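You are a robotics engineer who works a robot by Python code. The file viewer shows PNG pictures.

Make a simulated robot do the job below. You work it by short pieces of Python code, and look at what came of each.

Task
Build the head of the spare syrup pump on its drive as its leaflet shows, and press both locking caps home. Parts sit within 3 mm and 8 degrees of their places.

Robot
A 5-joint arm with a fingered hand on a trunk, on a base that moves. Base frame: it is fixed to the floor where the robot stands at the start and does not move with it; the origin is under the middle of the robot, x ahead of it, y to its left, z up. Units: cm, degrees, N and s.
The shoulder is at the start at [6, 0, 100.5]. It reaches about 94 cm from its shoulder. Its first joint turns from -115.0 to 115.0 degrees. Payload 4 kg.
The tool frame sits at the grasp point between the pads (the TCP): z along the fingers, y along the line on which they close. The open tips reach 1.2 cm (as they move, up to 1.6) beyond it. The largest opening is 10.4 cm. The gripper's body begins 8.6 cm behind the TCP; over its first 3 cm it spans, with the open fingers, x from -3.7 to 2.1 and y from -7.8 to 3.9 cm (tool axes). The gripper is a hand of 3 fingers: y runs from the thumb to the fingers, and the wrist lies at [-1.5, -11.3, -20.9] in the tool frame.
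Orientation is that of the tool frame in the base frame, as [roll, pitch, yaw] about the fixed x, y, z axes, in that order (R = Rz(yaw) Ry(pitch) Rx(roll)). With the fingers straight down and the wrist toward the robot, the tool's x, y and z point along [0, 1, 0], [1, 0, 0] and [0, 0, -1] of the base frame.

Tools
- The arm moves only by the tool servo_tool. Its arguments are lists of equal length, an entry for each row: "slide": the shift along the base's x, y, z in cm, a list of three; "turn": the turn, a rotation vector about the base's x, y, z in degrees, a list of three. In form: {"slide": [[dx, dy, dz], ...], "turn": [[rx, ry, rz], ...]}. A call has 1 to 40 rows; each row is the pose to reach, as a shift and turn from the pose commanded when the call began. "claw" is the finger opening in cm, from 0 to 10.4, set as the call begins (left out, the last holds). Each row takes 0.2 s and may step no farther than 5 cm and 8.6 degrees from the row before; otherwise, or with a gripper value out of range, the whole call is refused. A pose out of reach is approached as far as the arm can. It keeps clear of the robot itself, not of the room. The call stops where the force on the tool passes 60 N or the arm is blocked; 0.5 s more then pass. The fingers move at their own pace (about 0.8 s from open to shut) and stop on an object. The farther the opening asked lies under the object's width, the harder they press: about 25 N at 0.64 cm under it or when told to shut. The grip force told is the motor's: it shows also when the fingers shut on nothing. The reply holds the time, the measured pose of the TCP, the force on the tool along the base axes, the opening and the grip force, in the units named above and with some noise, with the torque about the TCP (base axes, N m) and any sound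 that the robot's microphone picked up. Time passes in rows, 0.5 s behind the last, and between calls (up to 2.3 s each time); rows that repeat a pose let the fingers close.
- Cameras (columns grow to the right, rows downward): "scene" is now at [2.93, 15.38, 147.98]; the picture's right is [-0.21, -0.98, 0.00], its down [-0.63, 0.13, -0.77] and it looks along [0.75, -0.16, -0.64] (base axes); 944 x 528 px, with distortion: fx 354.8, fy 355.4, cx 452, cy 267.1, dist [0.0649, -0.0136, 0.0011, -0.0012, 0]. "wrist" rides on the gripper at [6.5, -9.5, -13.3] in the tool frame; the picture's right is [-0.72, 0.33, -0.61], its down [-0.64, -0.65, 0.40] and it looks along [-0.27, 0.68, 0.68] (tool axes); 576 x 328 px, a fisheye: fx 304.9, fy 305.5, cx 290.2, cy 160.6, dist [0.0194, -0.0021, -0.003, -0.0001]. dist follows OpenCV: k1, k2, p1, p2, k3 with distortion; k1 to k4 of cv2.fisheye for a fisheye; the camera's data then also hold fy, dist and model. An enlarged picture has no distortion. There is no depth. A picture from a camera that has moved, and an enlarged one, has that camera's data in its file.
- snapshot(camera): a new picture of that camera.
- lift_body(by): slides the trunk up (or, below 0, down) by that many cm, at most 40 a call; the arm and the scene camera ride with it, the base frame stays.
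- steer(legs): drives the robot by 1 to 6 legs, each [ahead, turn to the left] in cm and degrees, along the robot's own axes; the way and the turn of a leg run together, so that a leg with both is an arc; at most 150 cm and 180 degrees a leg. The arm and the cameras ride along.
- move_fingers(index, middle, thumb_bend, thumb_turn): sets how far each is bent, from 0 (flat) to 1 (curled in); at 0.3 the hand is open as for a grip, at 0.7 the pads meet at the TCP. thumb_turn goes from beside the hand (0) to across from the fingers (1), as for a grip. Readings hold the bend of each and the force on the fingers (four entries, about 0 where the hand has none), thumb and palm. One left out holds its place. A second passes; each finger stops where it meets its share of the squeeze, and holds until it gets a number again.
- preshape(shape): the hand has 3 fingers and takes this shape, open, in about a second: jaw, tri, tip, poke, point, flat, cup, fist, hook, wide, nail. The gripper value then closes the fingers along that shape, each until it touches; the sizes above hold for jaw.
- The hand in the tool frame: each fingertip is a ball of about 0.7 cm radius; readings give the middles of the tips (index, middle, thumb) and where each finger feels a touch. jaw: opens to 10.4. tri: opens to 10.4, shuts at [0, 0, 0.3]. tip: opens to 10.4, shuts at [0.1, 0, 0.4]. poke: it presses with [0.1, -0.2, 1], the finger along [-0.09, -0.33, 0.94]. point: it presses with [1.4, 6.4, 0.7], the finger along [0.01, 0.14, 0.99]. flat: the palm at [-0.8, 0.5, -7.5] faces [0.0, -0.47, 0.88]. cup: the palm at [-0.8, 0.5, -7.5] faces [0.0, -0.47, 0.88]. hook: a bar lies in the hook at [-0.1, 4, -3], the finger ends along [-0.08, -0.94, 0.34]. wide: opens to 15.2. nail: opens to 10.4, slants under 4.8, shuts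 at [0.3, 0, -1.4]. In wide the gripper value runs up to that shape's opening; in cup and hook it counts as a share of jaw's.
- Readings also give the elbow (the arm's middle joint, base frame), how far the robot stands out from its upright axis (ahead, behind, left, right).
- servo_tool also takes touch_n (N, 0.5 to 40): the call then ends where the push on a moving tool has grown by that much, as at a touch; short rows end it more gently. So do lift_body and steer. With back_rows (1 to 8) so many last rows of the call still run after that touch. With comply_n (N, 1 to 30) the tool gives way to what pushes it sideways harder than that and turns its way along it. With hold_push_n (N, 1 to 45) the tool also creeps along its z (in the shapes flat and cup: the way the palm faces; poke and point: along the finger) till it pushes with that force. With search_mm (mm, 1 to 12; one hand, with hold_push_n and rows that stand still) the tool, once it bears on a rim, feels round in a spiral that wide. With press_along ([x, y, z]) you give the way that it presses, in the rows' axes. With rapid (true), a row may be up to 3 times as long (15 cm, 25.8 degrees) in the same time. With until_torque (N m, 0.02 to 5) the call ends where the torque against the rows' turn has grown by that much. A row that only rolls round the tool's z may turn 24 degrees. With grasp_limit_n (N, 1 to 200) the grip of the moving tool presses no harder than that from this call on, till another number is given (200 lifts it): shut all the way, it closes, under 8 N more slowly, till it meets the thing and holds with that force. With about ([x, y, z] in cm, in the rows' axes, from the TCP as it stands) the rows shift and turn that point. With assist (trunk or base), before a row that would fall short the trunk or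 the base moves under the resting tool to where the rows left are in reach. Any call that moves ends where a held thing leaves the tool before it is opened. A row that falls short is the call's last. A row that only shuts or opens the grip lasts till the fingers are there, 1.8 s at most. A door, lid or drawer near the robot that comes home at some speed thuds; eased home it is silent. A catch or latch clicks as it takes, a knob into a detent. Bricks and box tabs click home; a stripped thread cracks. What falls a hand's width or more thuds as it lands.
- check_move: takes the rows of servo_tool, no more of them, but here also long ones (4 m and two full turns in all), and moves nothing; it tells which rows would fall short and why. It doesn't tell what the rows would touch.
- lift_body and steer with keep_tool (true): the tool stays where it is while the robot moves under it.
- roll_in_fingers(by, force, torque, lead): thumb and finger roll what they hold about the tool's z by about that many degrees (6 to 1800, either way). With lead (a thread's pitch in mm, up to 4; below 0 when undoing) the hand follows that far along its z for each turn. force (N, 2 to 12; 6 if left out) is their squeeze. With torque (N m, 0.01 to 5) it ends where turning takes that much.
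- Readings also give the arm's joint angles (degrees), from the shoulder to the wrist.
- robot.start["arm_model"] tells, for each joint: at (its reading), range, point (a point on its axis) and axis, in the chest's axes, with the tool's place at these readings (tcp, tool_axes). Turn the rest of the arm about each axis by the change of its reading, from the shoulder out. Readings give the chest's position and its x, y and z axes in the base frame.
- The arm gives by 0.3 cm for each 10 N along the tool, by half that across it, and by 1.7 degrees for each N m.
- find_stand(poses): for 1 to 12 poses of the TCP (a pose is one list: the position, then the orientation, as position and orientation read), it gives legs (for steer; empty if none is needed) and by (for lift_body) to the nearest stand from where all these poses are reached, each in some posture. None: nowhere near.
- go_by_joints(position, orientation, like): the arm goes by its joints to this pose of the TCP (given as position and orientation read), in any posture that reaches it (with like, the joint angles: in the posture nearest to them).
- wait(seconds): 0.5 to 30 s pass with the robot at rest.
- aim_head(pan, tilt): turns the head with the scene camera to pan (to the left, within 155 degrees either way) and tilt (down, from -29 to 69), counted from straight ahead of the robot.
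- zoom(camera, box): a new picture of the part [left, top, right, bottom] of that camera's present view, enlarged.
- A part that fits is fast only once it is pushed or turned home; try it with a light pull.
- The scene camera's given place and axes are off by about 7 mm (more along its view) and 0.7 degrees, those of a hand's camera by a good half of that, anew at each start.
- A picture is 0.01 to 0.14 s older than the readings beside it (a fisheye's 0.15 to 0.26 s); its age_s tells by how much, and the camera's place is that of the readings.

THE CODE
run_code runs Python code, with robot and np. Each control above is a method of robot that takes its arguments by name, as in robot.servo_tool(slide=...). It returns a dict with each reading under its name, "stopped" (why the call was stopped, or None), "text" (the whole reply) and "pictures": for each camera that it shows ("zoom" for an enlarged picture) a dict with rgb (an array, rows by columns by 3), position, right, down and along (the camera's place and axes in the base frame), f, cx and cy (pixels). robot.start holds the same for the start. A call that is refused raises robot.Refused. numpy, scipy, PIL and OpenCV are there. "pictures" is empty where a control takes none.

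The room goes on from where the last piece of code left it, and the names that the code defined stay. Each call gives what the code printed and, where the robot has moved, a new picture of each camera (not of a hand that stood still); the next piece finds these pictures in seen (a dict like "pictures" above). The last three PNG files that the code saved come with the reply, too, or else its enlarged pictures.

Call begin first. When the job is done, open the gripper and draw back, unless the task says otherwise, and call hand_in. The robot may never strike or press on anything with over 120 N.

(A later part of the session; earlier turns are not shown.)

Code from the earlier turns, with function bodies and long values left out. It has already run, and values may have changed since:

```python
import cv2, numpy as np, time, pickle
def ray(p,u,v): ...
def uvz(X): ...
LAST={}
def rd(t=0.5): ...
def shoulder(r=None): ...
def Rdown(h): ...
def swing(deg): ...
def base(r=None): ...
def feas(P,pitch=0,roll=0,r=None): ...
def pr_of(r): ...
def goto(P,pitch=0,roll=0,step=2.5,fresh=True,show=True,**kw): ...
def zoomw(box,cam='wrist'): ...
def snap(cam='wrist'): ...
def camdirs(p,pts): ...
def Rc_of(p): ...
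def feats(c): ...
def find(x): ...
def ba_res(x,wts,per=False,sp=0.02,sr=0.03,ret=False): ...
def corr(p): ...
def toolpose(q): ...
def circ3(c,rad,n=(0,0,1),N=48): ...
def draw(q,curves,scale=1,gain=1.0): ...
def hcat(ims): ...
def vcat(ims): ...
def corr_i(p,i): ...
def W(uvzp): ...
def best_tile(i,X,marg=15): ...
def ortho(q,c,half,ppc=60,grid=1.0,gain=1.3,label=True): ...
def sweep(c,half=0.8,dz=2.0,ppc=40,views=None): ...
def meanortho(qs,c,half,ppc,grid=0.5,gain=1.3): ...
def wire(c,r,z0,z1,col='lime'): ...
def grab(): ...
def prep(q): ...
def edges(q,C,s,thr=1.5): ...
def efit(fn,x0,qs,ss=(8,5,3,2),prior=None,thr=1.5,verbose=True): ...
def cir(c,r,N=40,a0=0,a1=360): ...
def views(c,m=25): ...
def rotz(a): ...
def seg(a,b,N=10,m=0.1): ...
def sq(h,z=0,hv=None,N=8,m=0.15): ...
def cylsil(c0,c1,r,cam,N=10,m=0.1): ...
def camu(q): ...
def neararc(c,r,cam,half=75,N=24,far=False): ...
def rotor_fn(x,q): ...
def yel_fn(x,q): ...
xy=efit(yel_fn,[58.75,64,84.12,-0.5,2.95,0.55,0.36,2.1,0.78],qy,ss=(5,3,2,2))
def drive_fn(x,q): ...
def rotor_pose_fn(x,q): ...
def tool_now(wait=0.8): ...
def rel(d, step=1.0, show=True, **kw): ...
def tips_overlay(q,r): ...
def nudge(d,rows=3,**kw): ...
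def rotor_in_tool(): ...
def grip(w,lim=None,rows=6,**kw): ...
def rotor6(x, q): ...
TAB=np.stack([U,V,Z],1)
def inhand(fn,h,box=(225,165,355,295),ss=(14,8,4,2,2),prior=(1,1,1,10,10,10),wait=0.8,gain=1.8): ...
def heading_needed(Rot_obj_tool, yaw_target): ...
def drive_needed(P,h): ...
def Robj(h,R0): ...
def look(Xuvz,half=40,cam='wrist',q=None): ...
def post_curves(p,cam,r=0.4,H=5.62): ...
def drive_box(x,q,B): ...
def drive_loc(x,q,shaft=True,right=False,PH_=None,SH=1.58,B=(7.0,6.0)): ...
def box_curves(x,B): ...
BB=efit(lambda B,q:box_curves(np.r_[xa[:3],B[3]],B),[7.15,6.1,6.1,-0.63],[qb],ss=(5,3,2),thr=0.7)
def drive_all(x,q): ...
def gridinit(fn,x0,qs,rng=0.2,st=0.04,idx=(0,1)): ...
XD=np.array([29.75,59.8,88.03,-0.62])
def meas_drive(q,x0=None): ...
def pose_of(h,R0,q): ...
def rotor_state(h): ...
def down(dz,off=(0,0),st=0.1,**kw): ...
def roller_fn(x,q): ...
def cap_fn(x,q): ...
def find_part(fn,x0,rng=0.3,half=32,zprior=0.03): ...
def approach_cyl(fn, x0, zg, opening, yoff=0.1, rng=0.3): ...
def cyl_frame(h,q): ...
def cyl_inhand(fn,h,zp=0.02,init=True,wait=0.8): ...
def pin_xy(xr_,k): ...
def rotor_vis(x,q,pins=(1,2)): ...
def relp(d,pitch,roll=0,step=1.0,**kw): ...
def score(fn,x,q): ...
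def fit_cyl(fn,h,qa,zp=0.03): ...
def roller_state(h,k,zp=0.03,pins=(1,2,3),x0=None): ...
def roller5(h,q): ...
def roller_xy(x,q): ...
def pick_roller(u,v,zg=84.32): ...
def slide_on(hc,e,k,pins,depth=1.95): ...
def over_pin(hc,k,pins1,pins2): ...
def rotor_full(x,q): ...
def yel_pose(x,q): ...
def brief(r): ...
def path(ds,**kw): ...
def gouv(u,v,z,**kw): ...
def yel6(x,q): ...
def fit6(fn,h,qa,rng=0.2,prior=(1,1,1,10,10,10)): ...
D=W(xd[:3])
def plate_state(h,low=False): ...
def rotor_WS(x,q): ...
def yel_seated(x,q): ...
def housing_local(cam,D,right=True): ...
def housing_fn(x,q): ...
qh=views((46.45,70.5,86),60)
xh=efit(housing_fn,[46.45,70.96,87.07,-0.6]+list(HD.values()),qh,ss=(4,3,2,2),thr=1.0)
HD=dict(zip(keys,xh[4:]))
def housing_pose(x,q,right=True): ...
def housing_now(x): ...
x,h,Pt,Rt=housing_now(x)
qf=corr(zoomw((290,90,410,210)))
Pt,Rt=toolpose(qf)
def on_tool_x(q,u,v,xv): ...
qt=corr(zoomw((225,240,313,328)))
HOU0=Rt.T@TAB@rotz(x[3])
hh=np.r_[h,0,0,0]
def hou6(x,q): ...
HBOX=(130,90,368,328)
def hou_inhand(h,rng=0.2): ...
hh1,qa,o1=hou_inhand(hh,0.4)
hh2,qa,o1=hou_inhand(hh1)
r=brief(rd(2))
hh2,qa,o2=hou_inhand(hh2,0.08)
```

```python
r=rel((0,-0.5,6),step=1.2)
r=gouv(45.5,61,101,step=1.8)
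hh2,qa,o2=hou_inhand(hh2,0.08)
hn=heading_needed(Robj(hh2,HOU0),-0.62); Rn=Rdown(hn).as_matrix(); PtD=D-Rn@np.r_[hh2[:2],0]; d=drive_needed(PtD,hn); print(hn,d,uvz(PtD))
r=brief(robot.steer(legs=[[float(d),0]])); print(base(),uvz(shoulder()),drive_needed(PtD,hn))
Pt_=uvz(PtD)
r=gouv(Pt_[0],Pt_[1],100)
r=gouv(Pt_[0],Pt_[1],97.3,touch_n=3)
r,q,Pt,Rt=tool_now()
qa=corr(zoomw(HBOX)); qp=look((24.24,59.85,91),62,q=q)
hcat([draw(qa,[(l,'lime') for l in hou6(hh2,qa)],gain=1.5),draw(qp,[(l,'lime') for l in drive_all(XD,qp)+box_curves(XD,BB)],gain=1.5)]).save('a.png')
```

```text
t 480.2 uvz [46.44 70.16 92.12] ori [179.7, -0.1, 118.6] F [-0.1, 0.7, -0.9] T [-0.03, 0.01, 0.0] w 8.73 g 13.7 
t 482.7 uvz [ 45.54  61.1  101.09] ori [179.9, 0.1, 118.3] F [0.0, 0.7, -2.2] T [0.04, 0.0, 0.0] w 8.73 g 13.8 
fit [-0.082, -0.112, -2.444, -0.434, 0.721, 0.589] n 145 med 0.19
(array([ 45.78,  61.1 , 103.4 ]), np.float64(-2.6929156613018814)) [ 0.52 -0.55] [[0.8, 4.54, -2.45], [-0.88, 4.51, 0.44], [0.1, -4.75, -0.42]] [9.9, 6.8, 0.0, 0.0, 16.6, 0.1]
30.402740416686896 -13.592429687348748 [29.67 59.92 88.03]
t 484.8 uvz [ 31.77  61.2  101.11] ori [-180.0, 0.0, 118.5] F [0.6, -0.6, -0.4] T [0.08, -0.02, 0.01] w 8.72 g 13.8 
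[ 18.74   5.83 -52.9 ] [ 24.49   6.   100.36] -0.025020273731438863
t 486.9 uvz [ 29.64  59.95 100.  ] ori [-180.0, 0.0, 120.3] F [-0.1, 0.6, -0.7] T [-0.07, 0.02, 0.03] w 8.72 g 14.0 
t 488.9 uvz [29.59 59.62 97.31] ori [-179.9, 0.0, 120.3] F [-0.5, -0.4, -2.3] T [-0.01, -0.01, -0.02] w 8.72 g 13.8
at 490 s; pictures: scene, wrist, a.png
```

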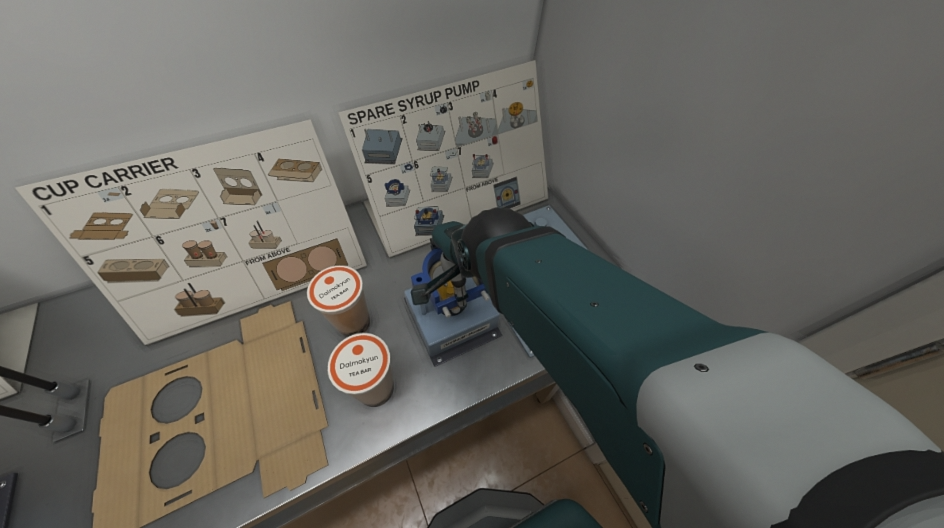

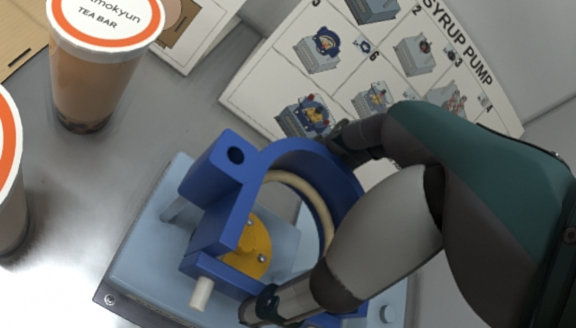

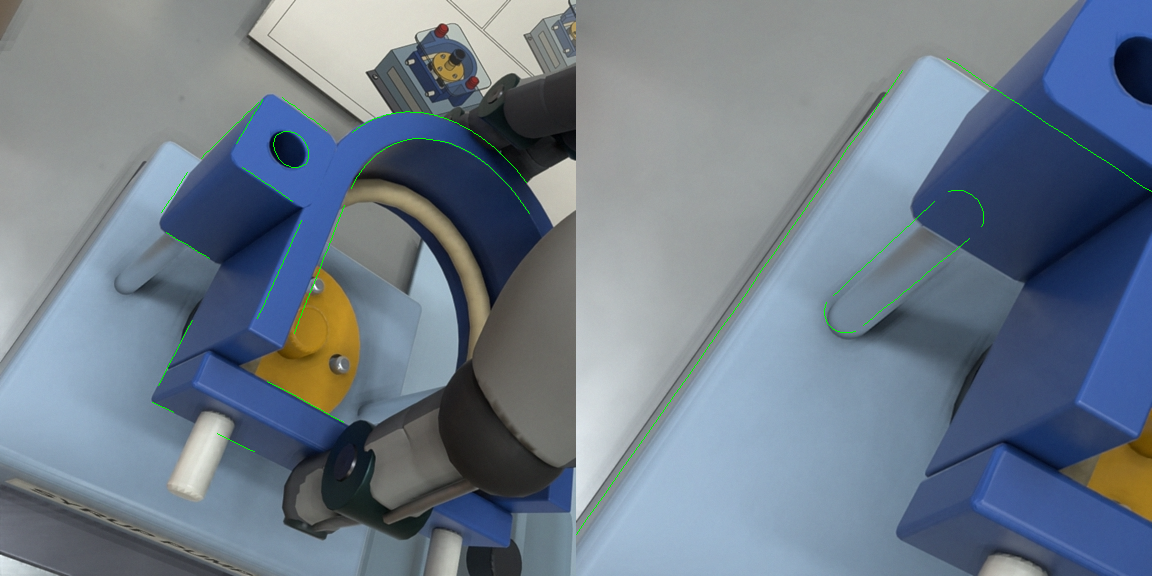

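```python
def posts_low(x,q,hl=2.8,hr=2.2):
    u,v,z,a=x[:4]; c=np.array([u,v,z]); cam=camu(q); L=[]
    for sg,hh_ in ((-1,hl),(1,hr)):
        p=c+rotz(a)@[sg*5.49,0,0]; L+=cylsil(p,p+[0,0,hh_],0.395,cam,16,0.03)+[neararc(p,0.395,cam,70,12)]
    L+=[seg((0.5,BB[1],-0.06),(5,BB[1],-0.06),14)@rotz(a).T+c]
    return [W(l) for l in L]
def housing_state(h,x0=None,hl=2.8,hr=2.2):
    r,q,Pt,Rt=tool_now()
    qa=corr(zoomw(HBOX)); h=efit(hou6,gridinit(hou6,h,[qa],0.08,0.04),[qa],ss=(8,4,2,2),prior=(1,1,1,10,10,10),thr=1.0)
    ql=look((24.24,59.85,89.8),28,q=q); qr=look((35.2,59.75,89.5),28,q=q)
    fn=lambda x,q:posts_low(x,q,hl,hr)
    xx=efit(fn,gridinit(fn,XD,[ql,qr],0.21,0.03),[ql,qr],ss=(8,5,3,2),prior=[1,1,0.05,0.3],thr=0.5)
    c,R,yaw,tilt=pose_of(h,HOU0,qa); E=[]
    for sg in(-1,1):
        E.append(c+R@[sg*5.485,0,-HD['H']]-(xx[:3]+rotz(xx[3])@[sg*5.49,0,5.82]))
    print('hole - post top L',E[0],'R',E[1],'yaw',round(yaw-xx[3],2),'tilt',tilt,'F',r['contact_force'])
    hcat([draw(qa,[(l,'lime') for l in hou6(h,qa)]+[(l,'red') for l in fn(xx,qa)],gain=1.5)]+[draw(z_,[(l,'lime') for l in fn(xx,z_)],gain=1.5) for z_ in (ql,qr)]).save('a.png')
    return h,(E[0]+E[1])/2,yaw-xx[3],tilt
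hh3,e,dy,tilt=housing_state(hh2)
```

```text
fit [-0.076, -0.103, -2.418, -0.365, 0.593, -0.005] n 138 med 0.15
fit [29.825, 59.674, 88.089, -0.682] n 55 med 0.35
hole - post top L [ 0.03 -0.18  1.58] R [ 0.02 -0.09  1.47] yaw 0.49 tilt [ 0.55 -0.41] F [-0.3, 0.3, -1.3]
at 491 s; pictures: scene, wrist, a.png
```

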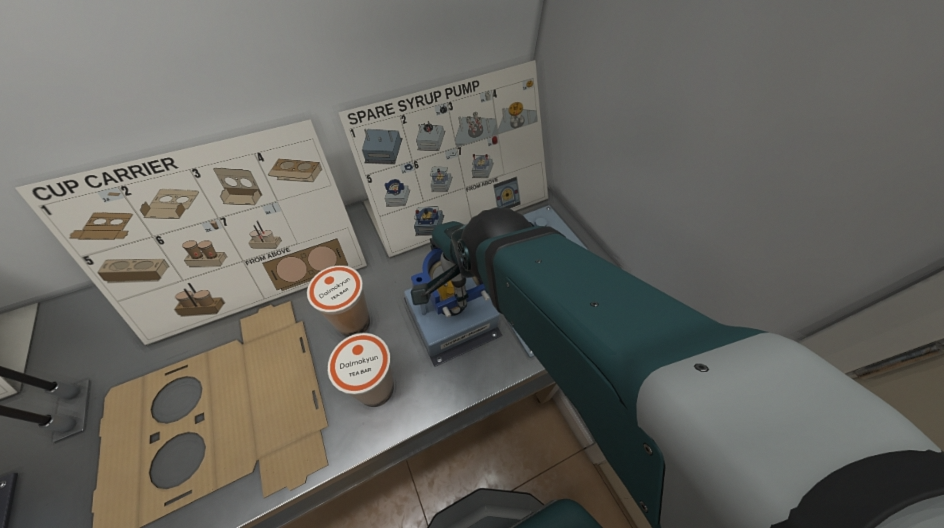

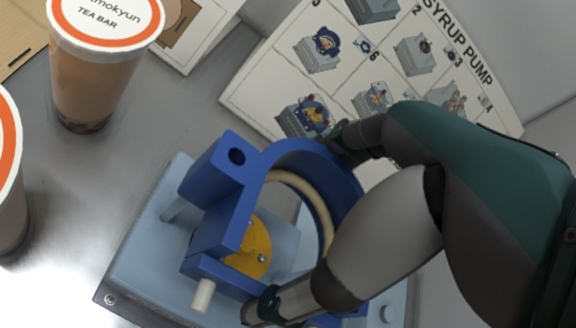

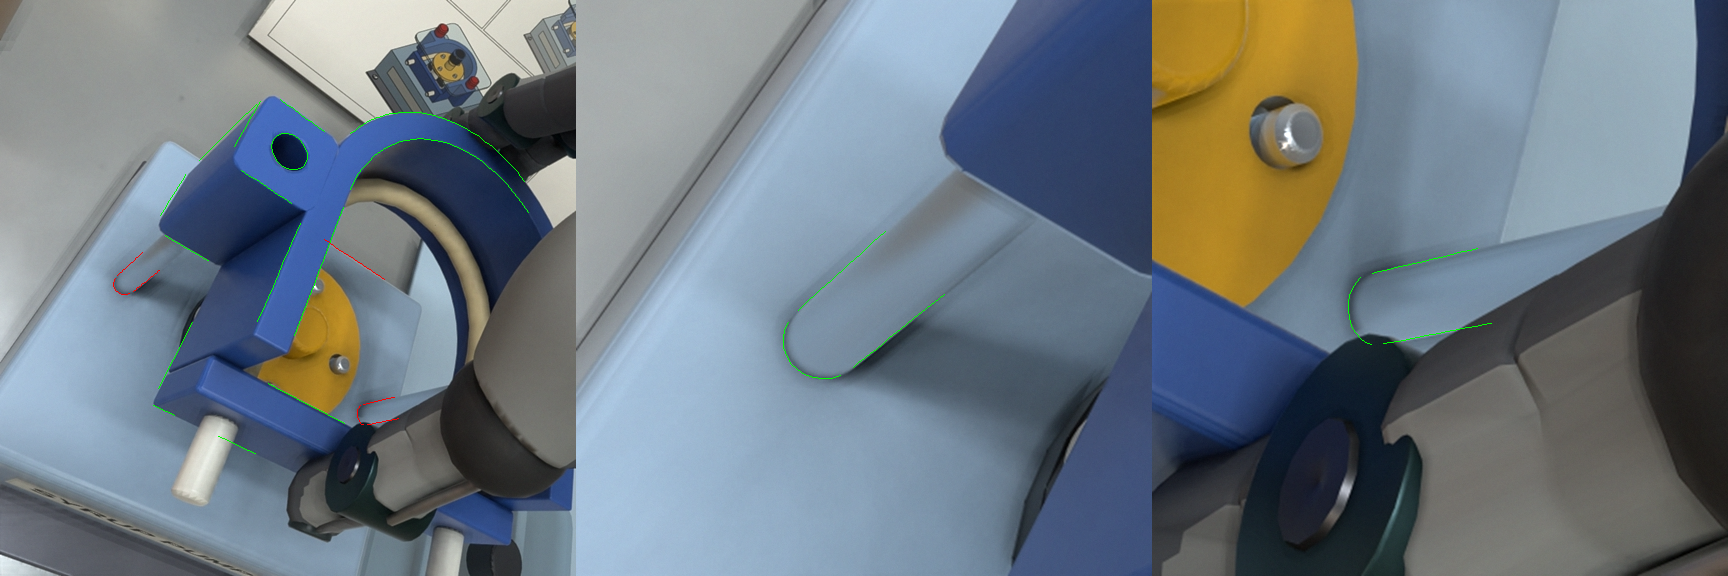

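```python
r=path([(-e[0],-e[1],-(e[2]-0.4)*t) for t in np.linspace(0.25,1,4)],touch_n=3)
hh3,e,dy,tilt=housing_state(hh3,hl=2.5,hr=1.5)
for i in range(2):
    if np.hypot(e[0],e[1])>0.06:
        nudge((-e[0]*0.85,-e[1]*0.85,(0.3-e[2])*0.7),touch_n=3); hh3,e,dy,tilt=housing_state(hh3,hl=2.5,hr=1.5)
```

```text
t 491.7 uvz [29.51 59.73 96.24] ori [-179.9, 0.0, 120.3] F [0.1, 0.2, -1.7] T [0.04, 0.02, -0.01] w 8.73 g 14.1 
fit [-0.074, -0.108, -2.436, -0.355, 0.369, 0.134] n 135 med 0.15
fit [29.76, 59.775, 88.076, -0.488] n 49 med 0.19
hole - post top L [-0.04  0.05  0.33] R [-0.05  0.09  0.26] yaw 0.21 tilt [ 0.37 -0.42] F [1.4, -0.6, -1.7]
fit [-0.073, -0.104, -2.414, -0.337, 0.748, 0.081] n 145 med 0.19
fit [29.715, 59.823, 88.04, -0.638] n 57 med 0.26
hole - post top L [0.02 0.   0.49] R [0.01 0.08 0.34] yaw 0.4 tilt [ 0.81 -0.41] F [0.0, -0.4, -1.8]
at 494 s; pictures: scene, wrist, a.png
```

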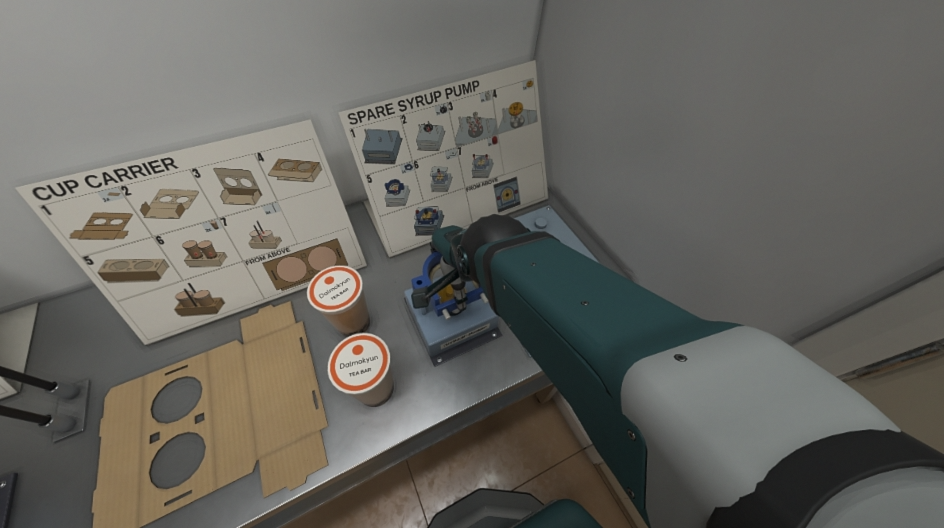

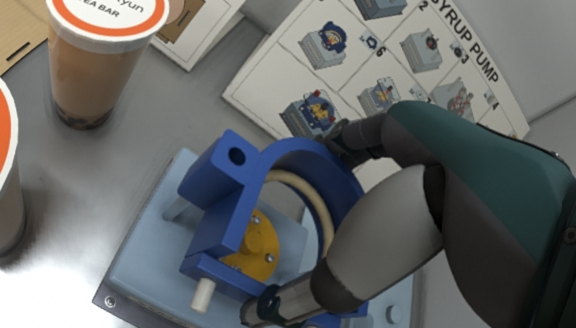

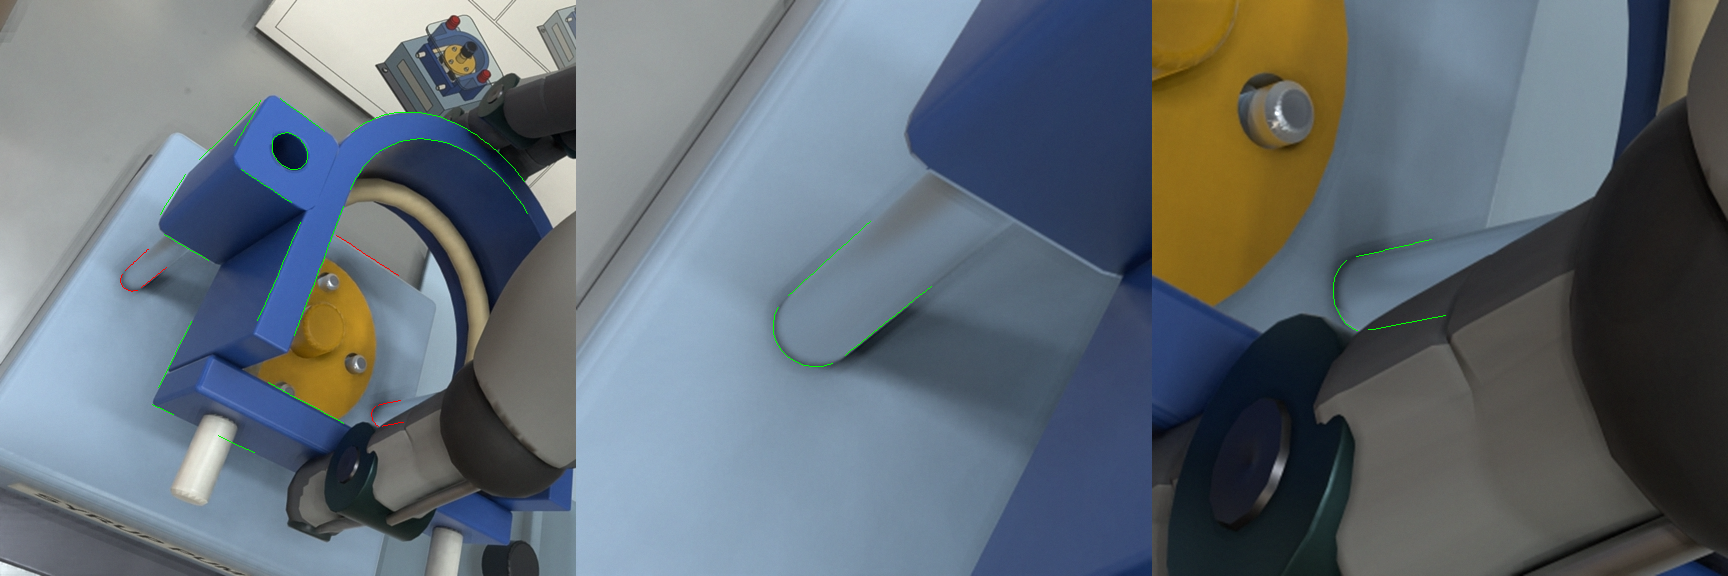

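```python
r=down(1.6,off=(-0.01,-0.03),st=0.08,touch_n=4)
hh3,e,dy,tilt=housing_state(hh3,hl=2.0,hr=0.8)
```

```text
t 498.4 uvz [29.71 59.85 94.48] ori [-179.9, 0.0, 120.3] F [-1.9, -1.8, -2.0] T [-0.02, 0.01, -0.02] w 8.73 g 13.6 
fit [-0.061, -0.128, -2.433, -0.247, 0.087, 0.771] n 140 med 0.19
fit [29.728, 59.746, 88.053, -0.546] n 52 med 0.18
hole - post top L [ 0.01  0.07 -1.31] R [ 0.    0.   -1.33] yaw -0.34 tilt [ 0.09 -0.25] F [-1.3, -2.1, -1.0]
at 499 s; pictures: scene, wrist, a.png
```

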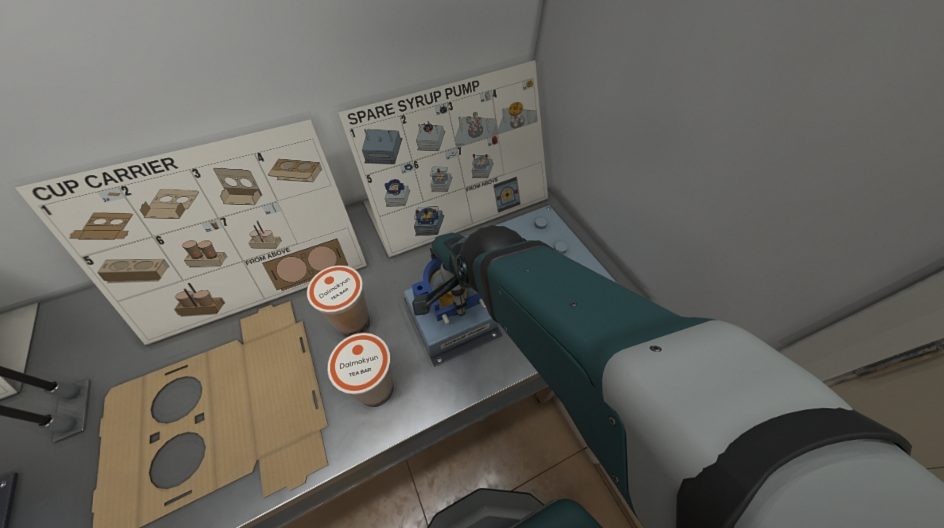

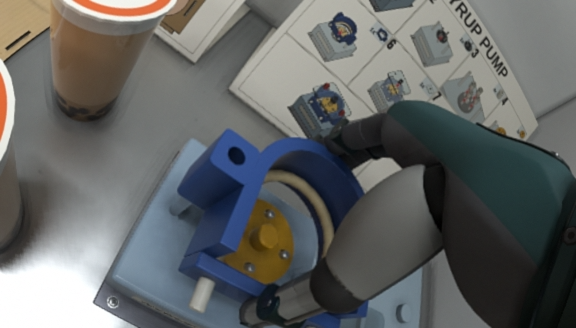

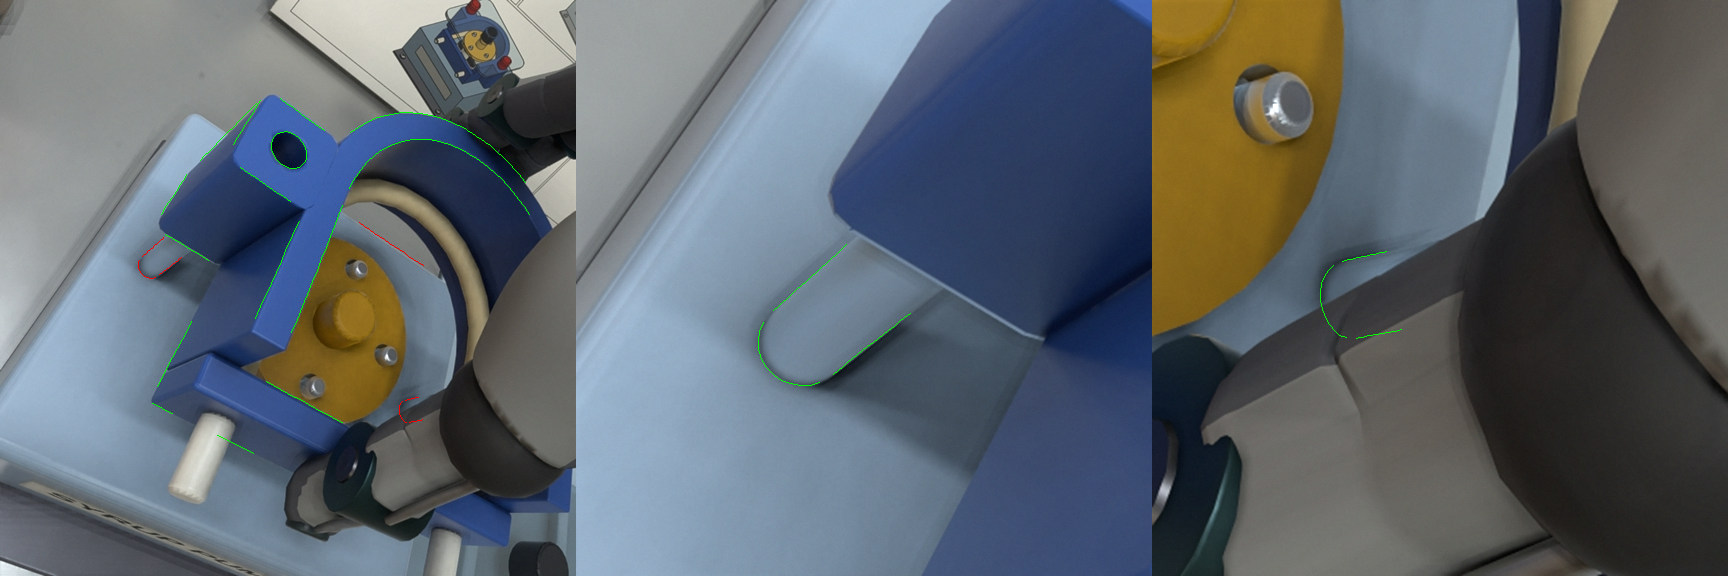

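```python
r=down(2.0,off=(0,-0.07),st=0.12,touch_n=5)
r=brief(rd(0.6)); F=uvz(r['mean force']); print(F)
if not r['stopped']:
    r=down(2.8,off=np.clip(F[:2]*0.025,-0.08,0.08),st=0.1,touch_n=5)
hh4,qa,o1=hou_inhand(hh3,0.08); o1.save('a.png')
```

```text
t 502.8 uvz [29.66 59.75 92.81] ori [-179.9, 0.0, 120.3] F [-0.2, -0.3, -2.4] T [-0.02, 0.01, -0.02] w 8.73 g 14.1 
t 503.4 uvz [29.67 59.76 92.82] ori [-180.0, 0.0, 120.3] F [0.6, -0.6, -1.9] T [-0.02, -0.04, 0.02] w 8.73 g 13.7 ('mean', [0.38, -0.22, -1.03])
[ 0.41  0.17 -1.03]
t 506.8 uvz [29.64 59.79 91.67] ori [-180.0, 0.0, 120.3] F [-0.3, -0.6, 1.0] T [0.04, 0.03, 0.0] w 8.72 g 13.8 
   !! ["stopped in row 14: the force on the tool changed by as much as was asked; the commanded pose now lies on the row's line, as far along as the tool got"]
fit [-0.089, -0.1, -2.43, 0.053, 0.904, 0.718] n 130 med 0.12
(array([29.79, 59.7 , 93.97]), np.float64(-0.8460417289292312)) [ 0.93 -0.13] [[0.86, 4.4, -2.36], [-0.83, 4.55, 0.41], [0.14, -4.8, -0.41]] [9.1, 7.0, 0.1, 0.1, 16.8, 0.1]
at 508 s; pictures: scene, wrist, a.png
```

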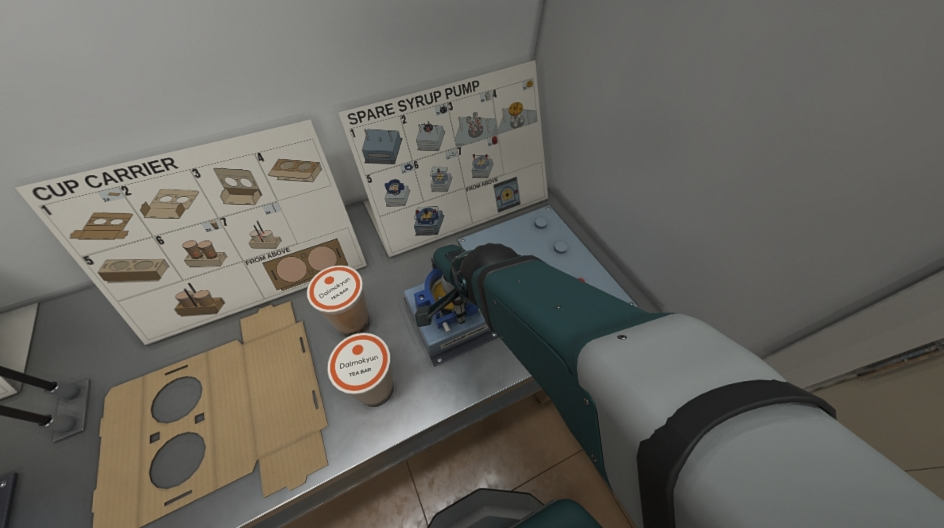

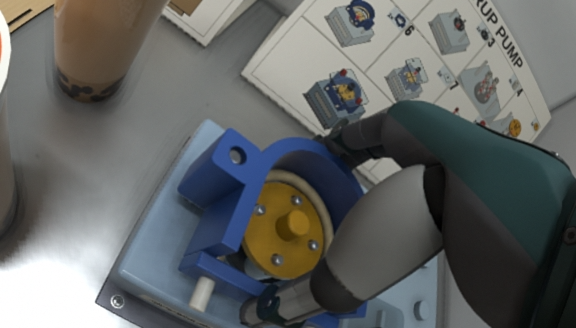

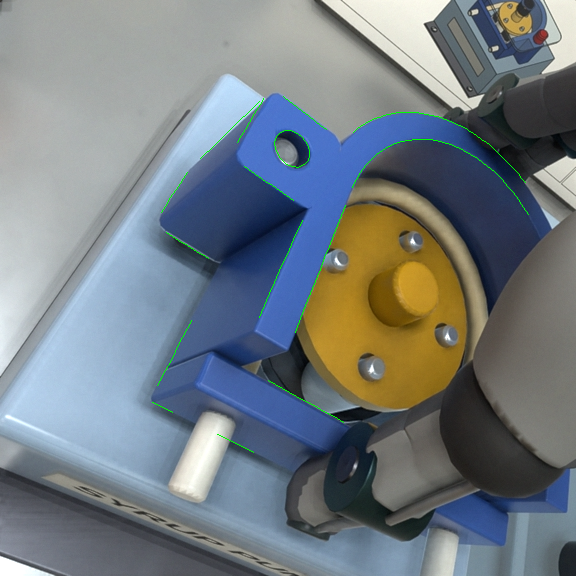

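```python
r=down(0.8,off=(-0.07,0.04),st=0.06,touch_n=9)
r=brief(rd(0.6)); F=uvz(r['mean force']); print(F)
hh4,qa,o1=hou_inhand(hh4,0.08); 
qb=corr(zoomw((235,160,345,270)))
hcat([o1,draw(qb,[],gain=1.5)]).save('a.png')
```

```text
t 510.5 uvz [29.63 59.86 91.6 ] ori [-180.0, -0.1, 120.3] F [1.8, -3.7, 2.8] T [0.04, 0.01, 0.04] w 8.73 g 13.9 
   !! ["stopped in row 12: the force on the tool changed by as much as was asked; the commanded pose now lies on the row's line, as far along as the tool got"]
t 511.1 uvz [29.63 59.87 91.6 ] ori [-180.0, -0.1, 120.3] F [1.3, -3.6, 1.4] T [0.03, 0.04, 0.04] w 8.73 g 13.7 ('mean', [1.03, -3.71, 1.85])
[ 3.57 -1.44  1.85]
fit [-0.181, -0.131, -2.445, 0.165, 0.807, 0.749] n 131 med 0.16
(array([29.85, 59.83, 94.04]), np.float64(-0.8618411076080589)) [ 0.99 -0.04] [[0.77, 4.37, -2.47], [-0.85, 4.41, 0.33], [0.02, -4.92, -0.37]] [9.0, 6.7, 0.0, 0.1, 16.8, 0.0]
at 512 s; pictures: scene, wrist, a.png
```

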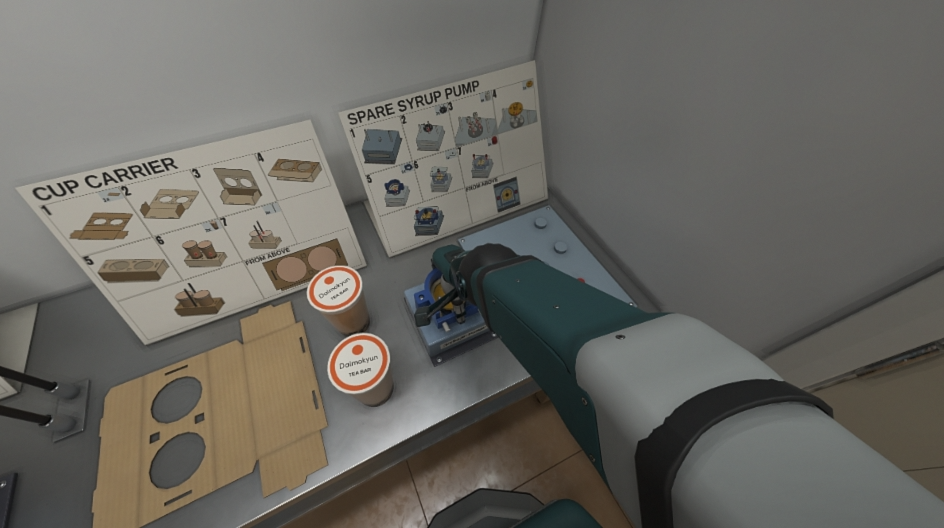

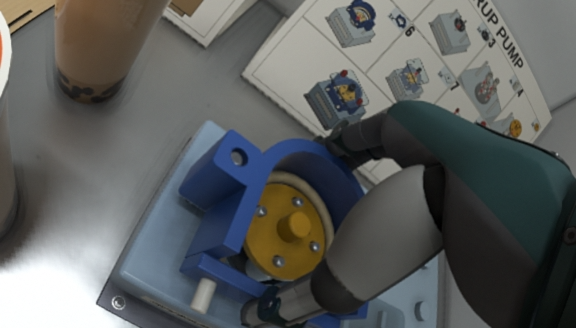

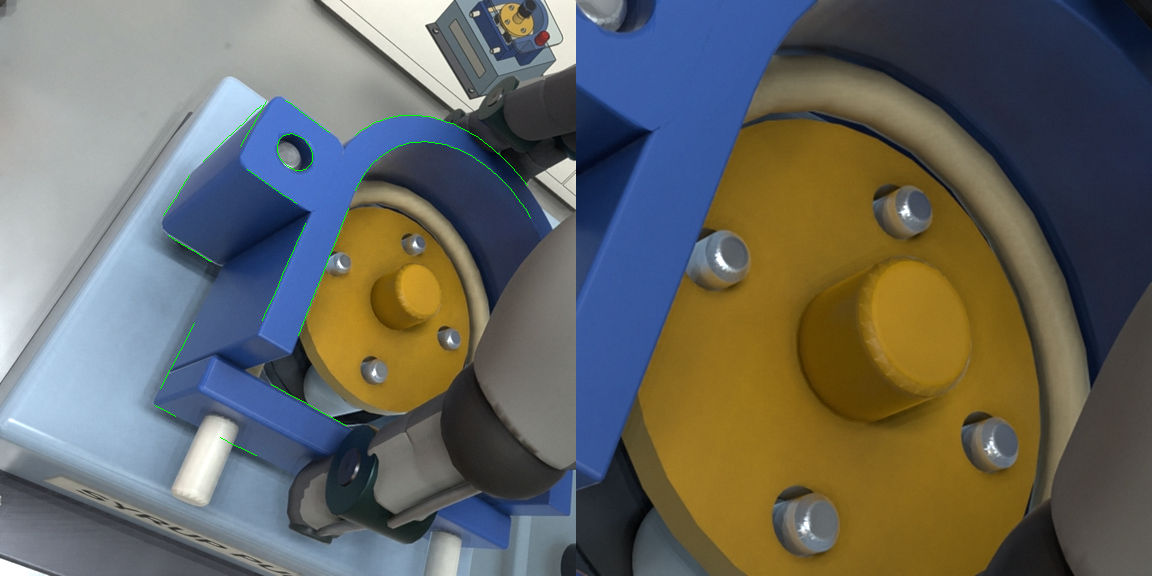

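```python
def fmean(t=0.8):
    r=rd(t); F=uvz(r['mean force']); print('   F uvz',F,'pos',uvz(r['position'])); return F
def plate_in_housing(h):
    qa=corr(zoomw(HBOX)); h=efit(hou6,gridinit(hou6,h,[qa],0.12,0.04),[qa],ss=(8,4,2,2),prior=(1,1,1,10,10,10),thr=1.0,verbose=False)
    c,R,yaw,tilt=pose_of(h,HOU0,qa)
    qb=corr(zoomw((235,160,345,270)))
    def fn(x,q):
        c=np.array(x[:3]); cam=camu(q)
        return [W(l) for l in (cir(c,xy[4],40,-20,110),neararc(c,xy[8],cam),cir(c,xy[4],20,215,265))]
    xp=efit(fn,gridinit(fn,[29.7,59.8,91.0],[qb],0.24,0.03),[qb],ss=(6,3,2,2),prior=[1,1,0.1],thr=0.8,verbose=False)
    loc=R.T@(xp-c); print('housing top z',round(c[2],2),'tilt',tilt,'plate in housing',loc)
    hcat([draw(qa,[(l,'lime') for l in hou6(h,qa)],gain=1.5),draw(qb,[(l,'lime') for l in fn(xp,qb)],gain=1.5)]).save('a.png')
    return h,loc
hh4,loc=plate_in_housing(hh4)
r=path([(0.08,-0.03,0.03),(0.16,-0.06,0.03),(0.24,-0.08,0.03),(0.3,-0.1,0.03),(0.3,-0.1,0.03)]); F=fmean()
hh4,loc=plate_in_housing(hh4)
```

```text
housing top z 94.03 tilt [ 1.02 -0.04] plate in housing [-0.07  0.01 -2.98]
t 513.0 uvz [29.64 59.73 91.57] ori [-180.0, 0.1, 120.5] F [0.3, 2.6, -0.3] T [-0.02, 0.02, 0.12] w 8.74 g 14.2 
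   F uvz [-2.43  2.5   0.05] pos [29.66 59.73 91.57]
housing top z 94.05 tilt [ 0.87 -0.05] plate in housing [-0.06  0.03 -3.02]
at 514 s; pictures: scene, wrist, a.png
```

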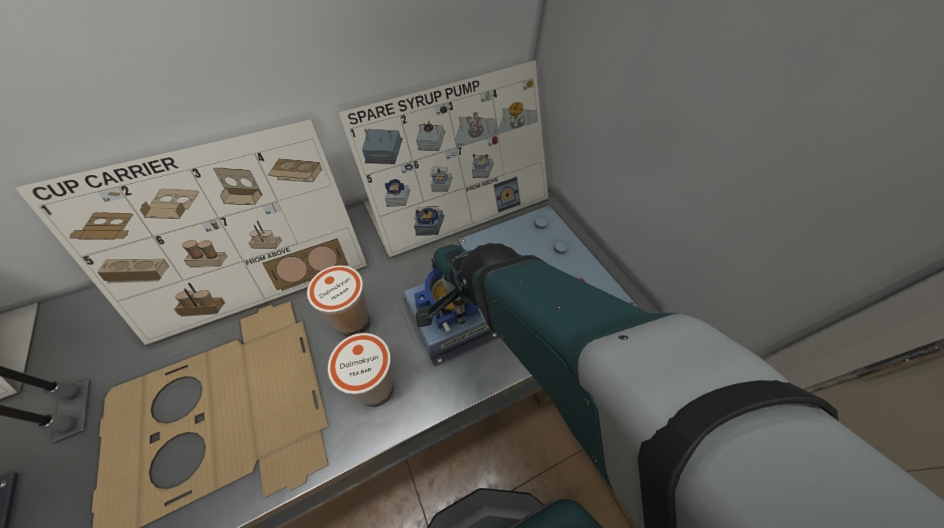

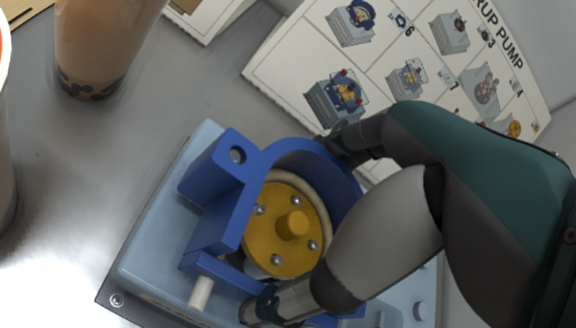

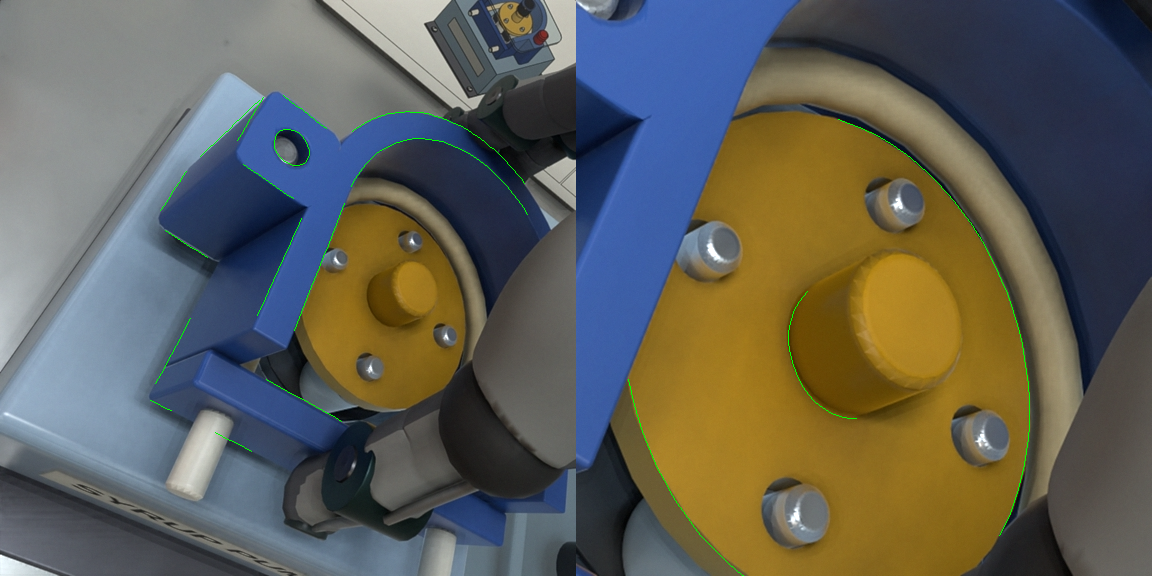

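```python
def tube_fn(x,q):
    rt,zt,r_=x; Rz=rotz(xh[3]); c=xh[:3]; cam=Rz.T@(camu(q)-c); L=[]
    L+=cylsil((rt,-2.0,zt),(rt,0,zt),r_,cam,10)
    for a in range(5,100,12):
        p=lambda a:np.array([rt*np.cos(np.radians(a)),rt*np.sin(np.radians(a)),zt])
        L+=cylsil(p(a-4),p(a+4),r_,cam,3)
    return [W(l@Rz.T+c) for l in L]
best=None
for zt in (-2.6,-2.8,-3.0):
    xt=efit(tube_fn,[3.35,zt,0.35],qh,ss=(8,5,3,2),thr=2.0)
hcat([draw(q,[(l,'lime') for l in tube_fn(xt,q)],gain=1.5) for q in (qh[0],qh[-1],qh[-3])]).save('a.png')
```

```text
fit [3.414, -2.91, 0.351] n 762 med 0.19
fit [3.414, -2.91, 0.351] n 760 med 0.19
fit [3.414, -2.91, 0.351] n 758 med 0.19
at 514 s; pictures: a.png
```

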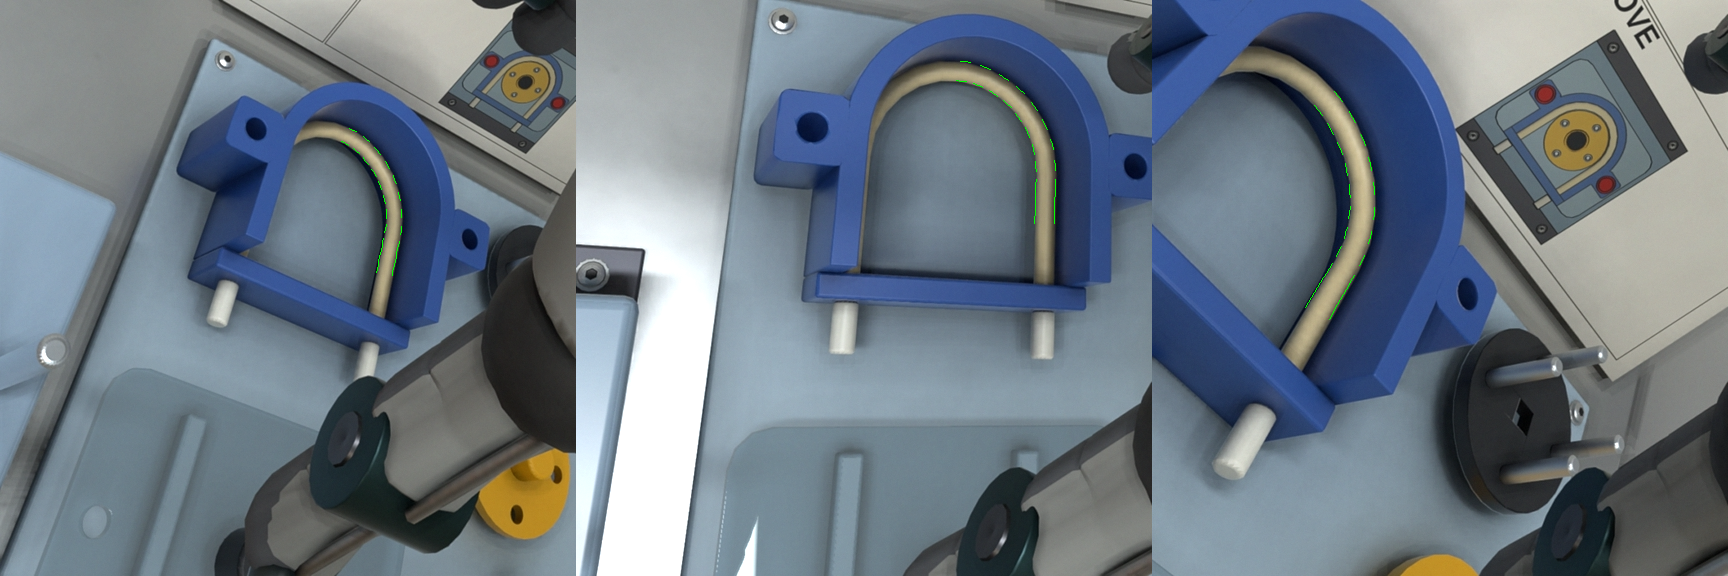

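```python
r=path([(-0.06,0.06,0),(-0.11,0.08,0),(-0.11,0.08,0)]); F=fmean()
r=path([(0,0,0.1),(0,0,0.2),(0,0,0.3),(0,0,0.4),(0,0,0.5),(0,0,0.5)],touch_n=8); F=fmean()
hh4,loc=plate_in_housing(hh4)
```

```text
t 514.4 uvz [29.64 59.74 91.57] ori [-179.9, 0.0, 120.5] F [0.3, 1.6, 0.2] T [-0.06, 0.03, 0.13] w 8.73 g 14.1 
   F uvz [-1.13  1.28  0.57] pos [29.64 59.74 91.57]
t 516.6 uvz [29.74 59.79 91.74] ori [-179.8, 0.2, 120.5] F [-2.7, 4.1, -2.9] T [-0.08, -0.03, 0.11] w 8.74 g 13.3 
   F uvz [-4.8  -0.19 -3.05] pos [29.74 59.79 91.75]
housing top z 94.02 tilt [0.95 0.27] plate in housing [-0.1   0.02 -3.18]
at 517 s; pictures: scene, wrist, a.png
```

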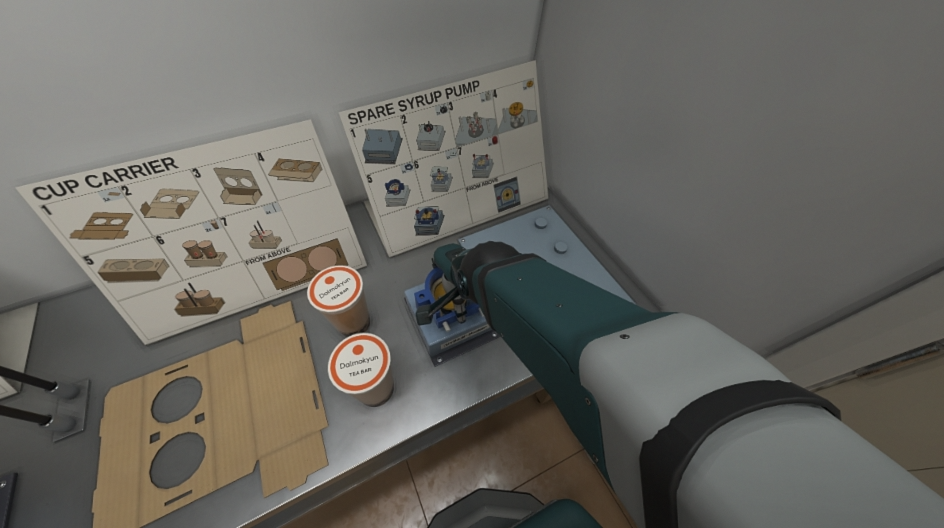

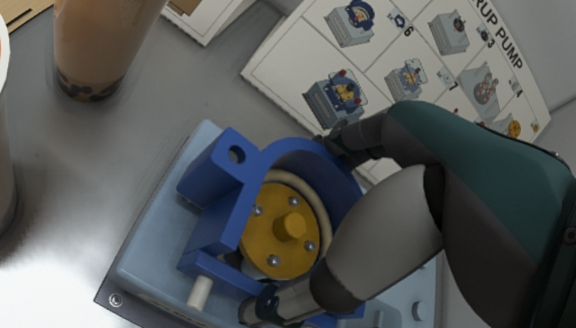

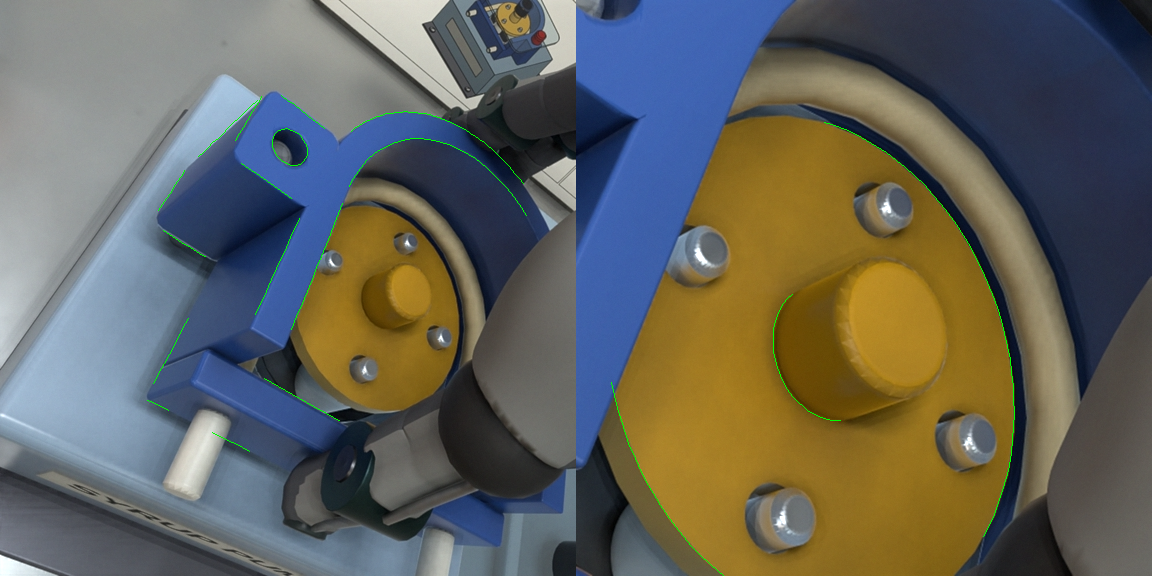

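```python
r=path([(-0.1,0,0),(-0.18,0,-0.05),(-0.18,0,-0.1)]); F=fmean()
r=grip(10.4,rows=8)
r=rd(1)
qa=corr(zoomw(HBOX))
fn=lambda x,q:housing_pose(x,q,False)
best=None
for z0 in (92.43,93.2,94.05):
    x=efit(fn,gridinit(fn,[29.75,59.8,z0,-0.6],[qa],0.16,0.04),[qa],ss=(8,4,2,2),prior=[1,1,1,2],thr=1.0); s=score(fn,x,qa)
    if best is None or s>best[0]: best=(s,x)
x=best[1]; print(x)
draw(qa,[(l,'lime') for l in fn(x,qa)],gain=1.5).save('a.png')
```

```text
t 518.3 uvz [29.68 59.65 91.98] ori [-180.0, 0.0, 120.3] F [0.3, 0.8, -2.7] T [0.01, 0.01, 0.02] w 8.74 g 14.2 
   F uvz [ 0.04  0.58 -1.63] pos [29.66 59.65 91.97]
t 521.7 uvz [29.71 59.68 91.97] ori [-179.9, 0.0, 120.3] F [1.6, 2.4, 0.5] T [-0.01, 0.02, 0.03] w 10.38 g 0.1 ('mean', [1.55, 1.22, -0.08])
  tips [[0.88, 5.95, 0.25], [-0.93, 5.88, 0.42], [-0.01, -5.96, 0.27]] ff [2.4, 0.1, 0.1, 0.0, 0.0, 0.0]
fit [29.703, 59.995, 92.599, -1.034] n 34 med 0.21
fit [29.963, 59.978, 93.088, 1.215] n 40 med 0.29
fit [29.742, 59.806, 94.018, -0.963] n 102 med 0.19
[29.74 59.81 94.02 -0.96]
at 523 s; pictures: scene, wrist, a.png
```

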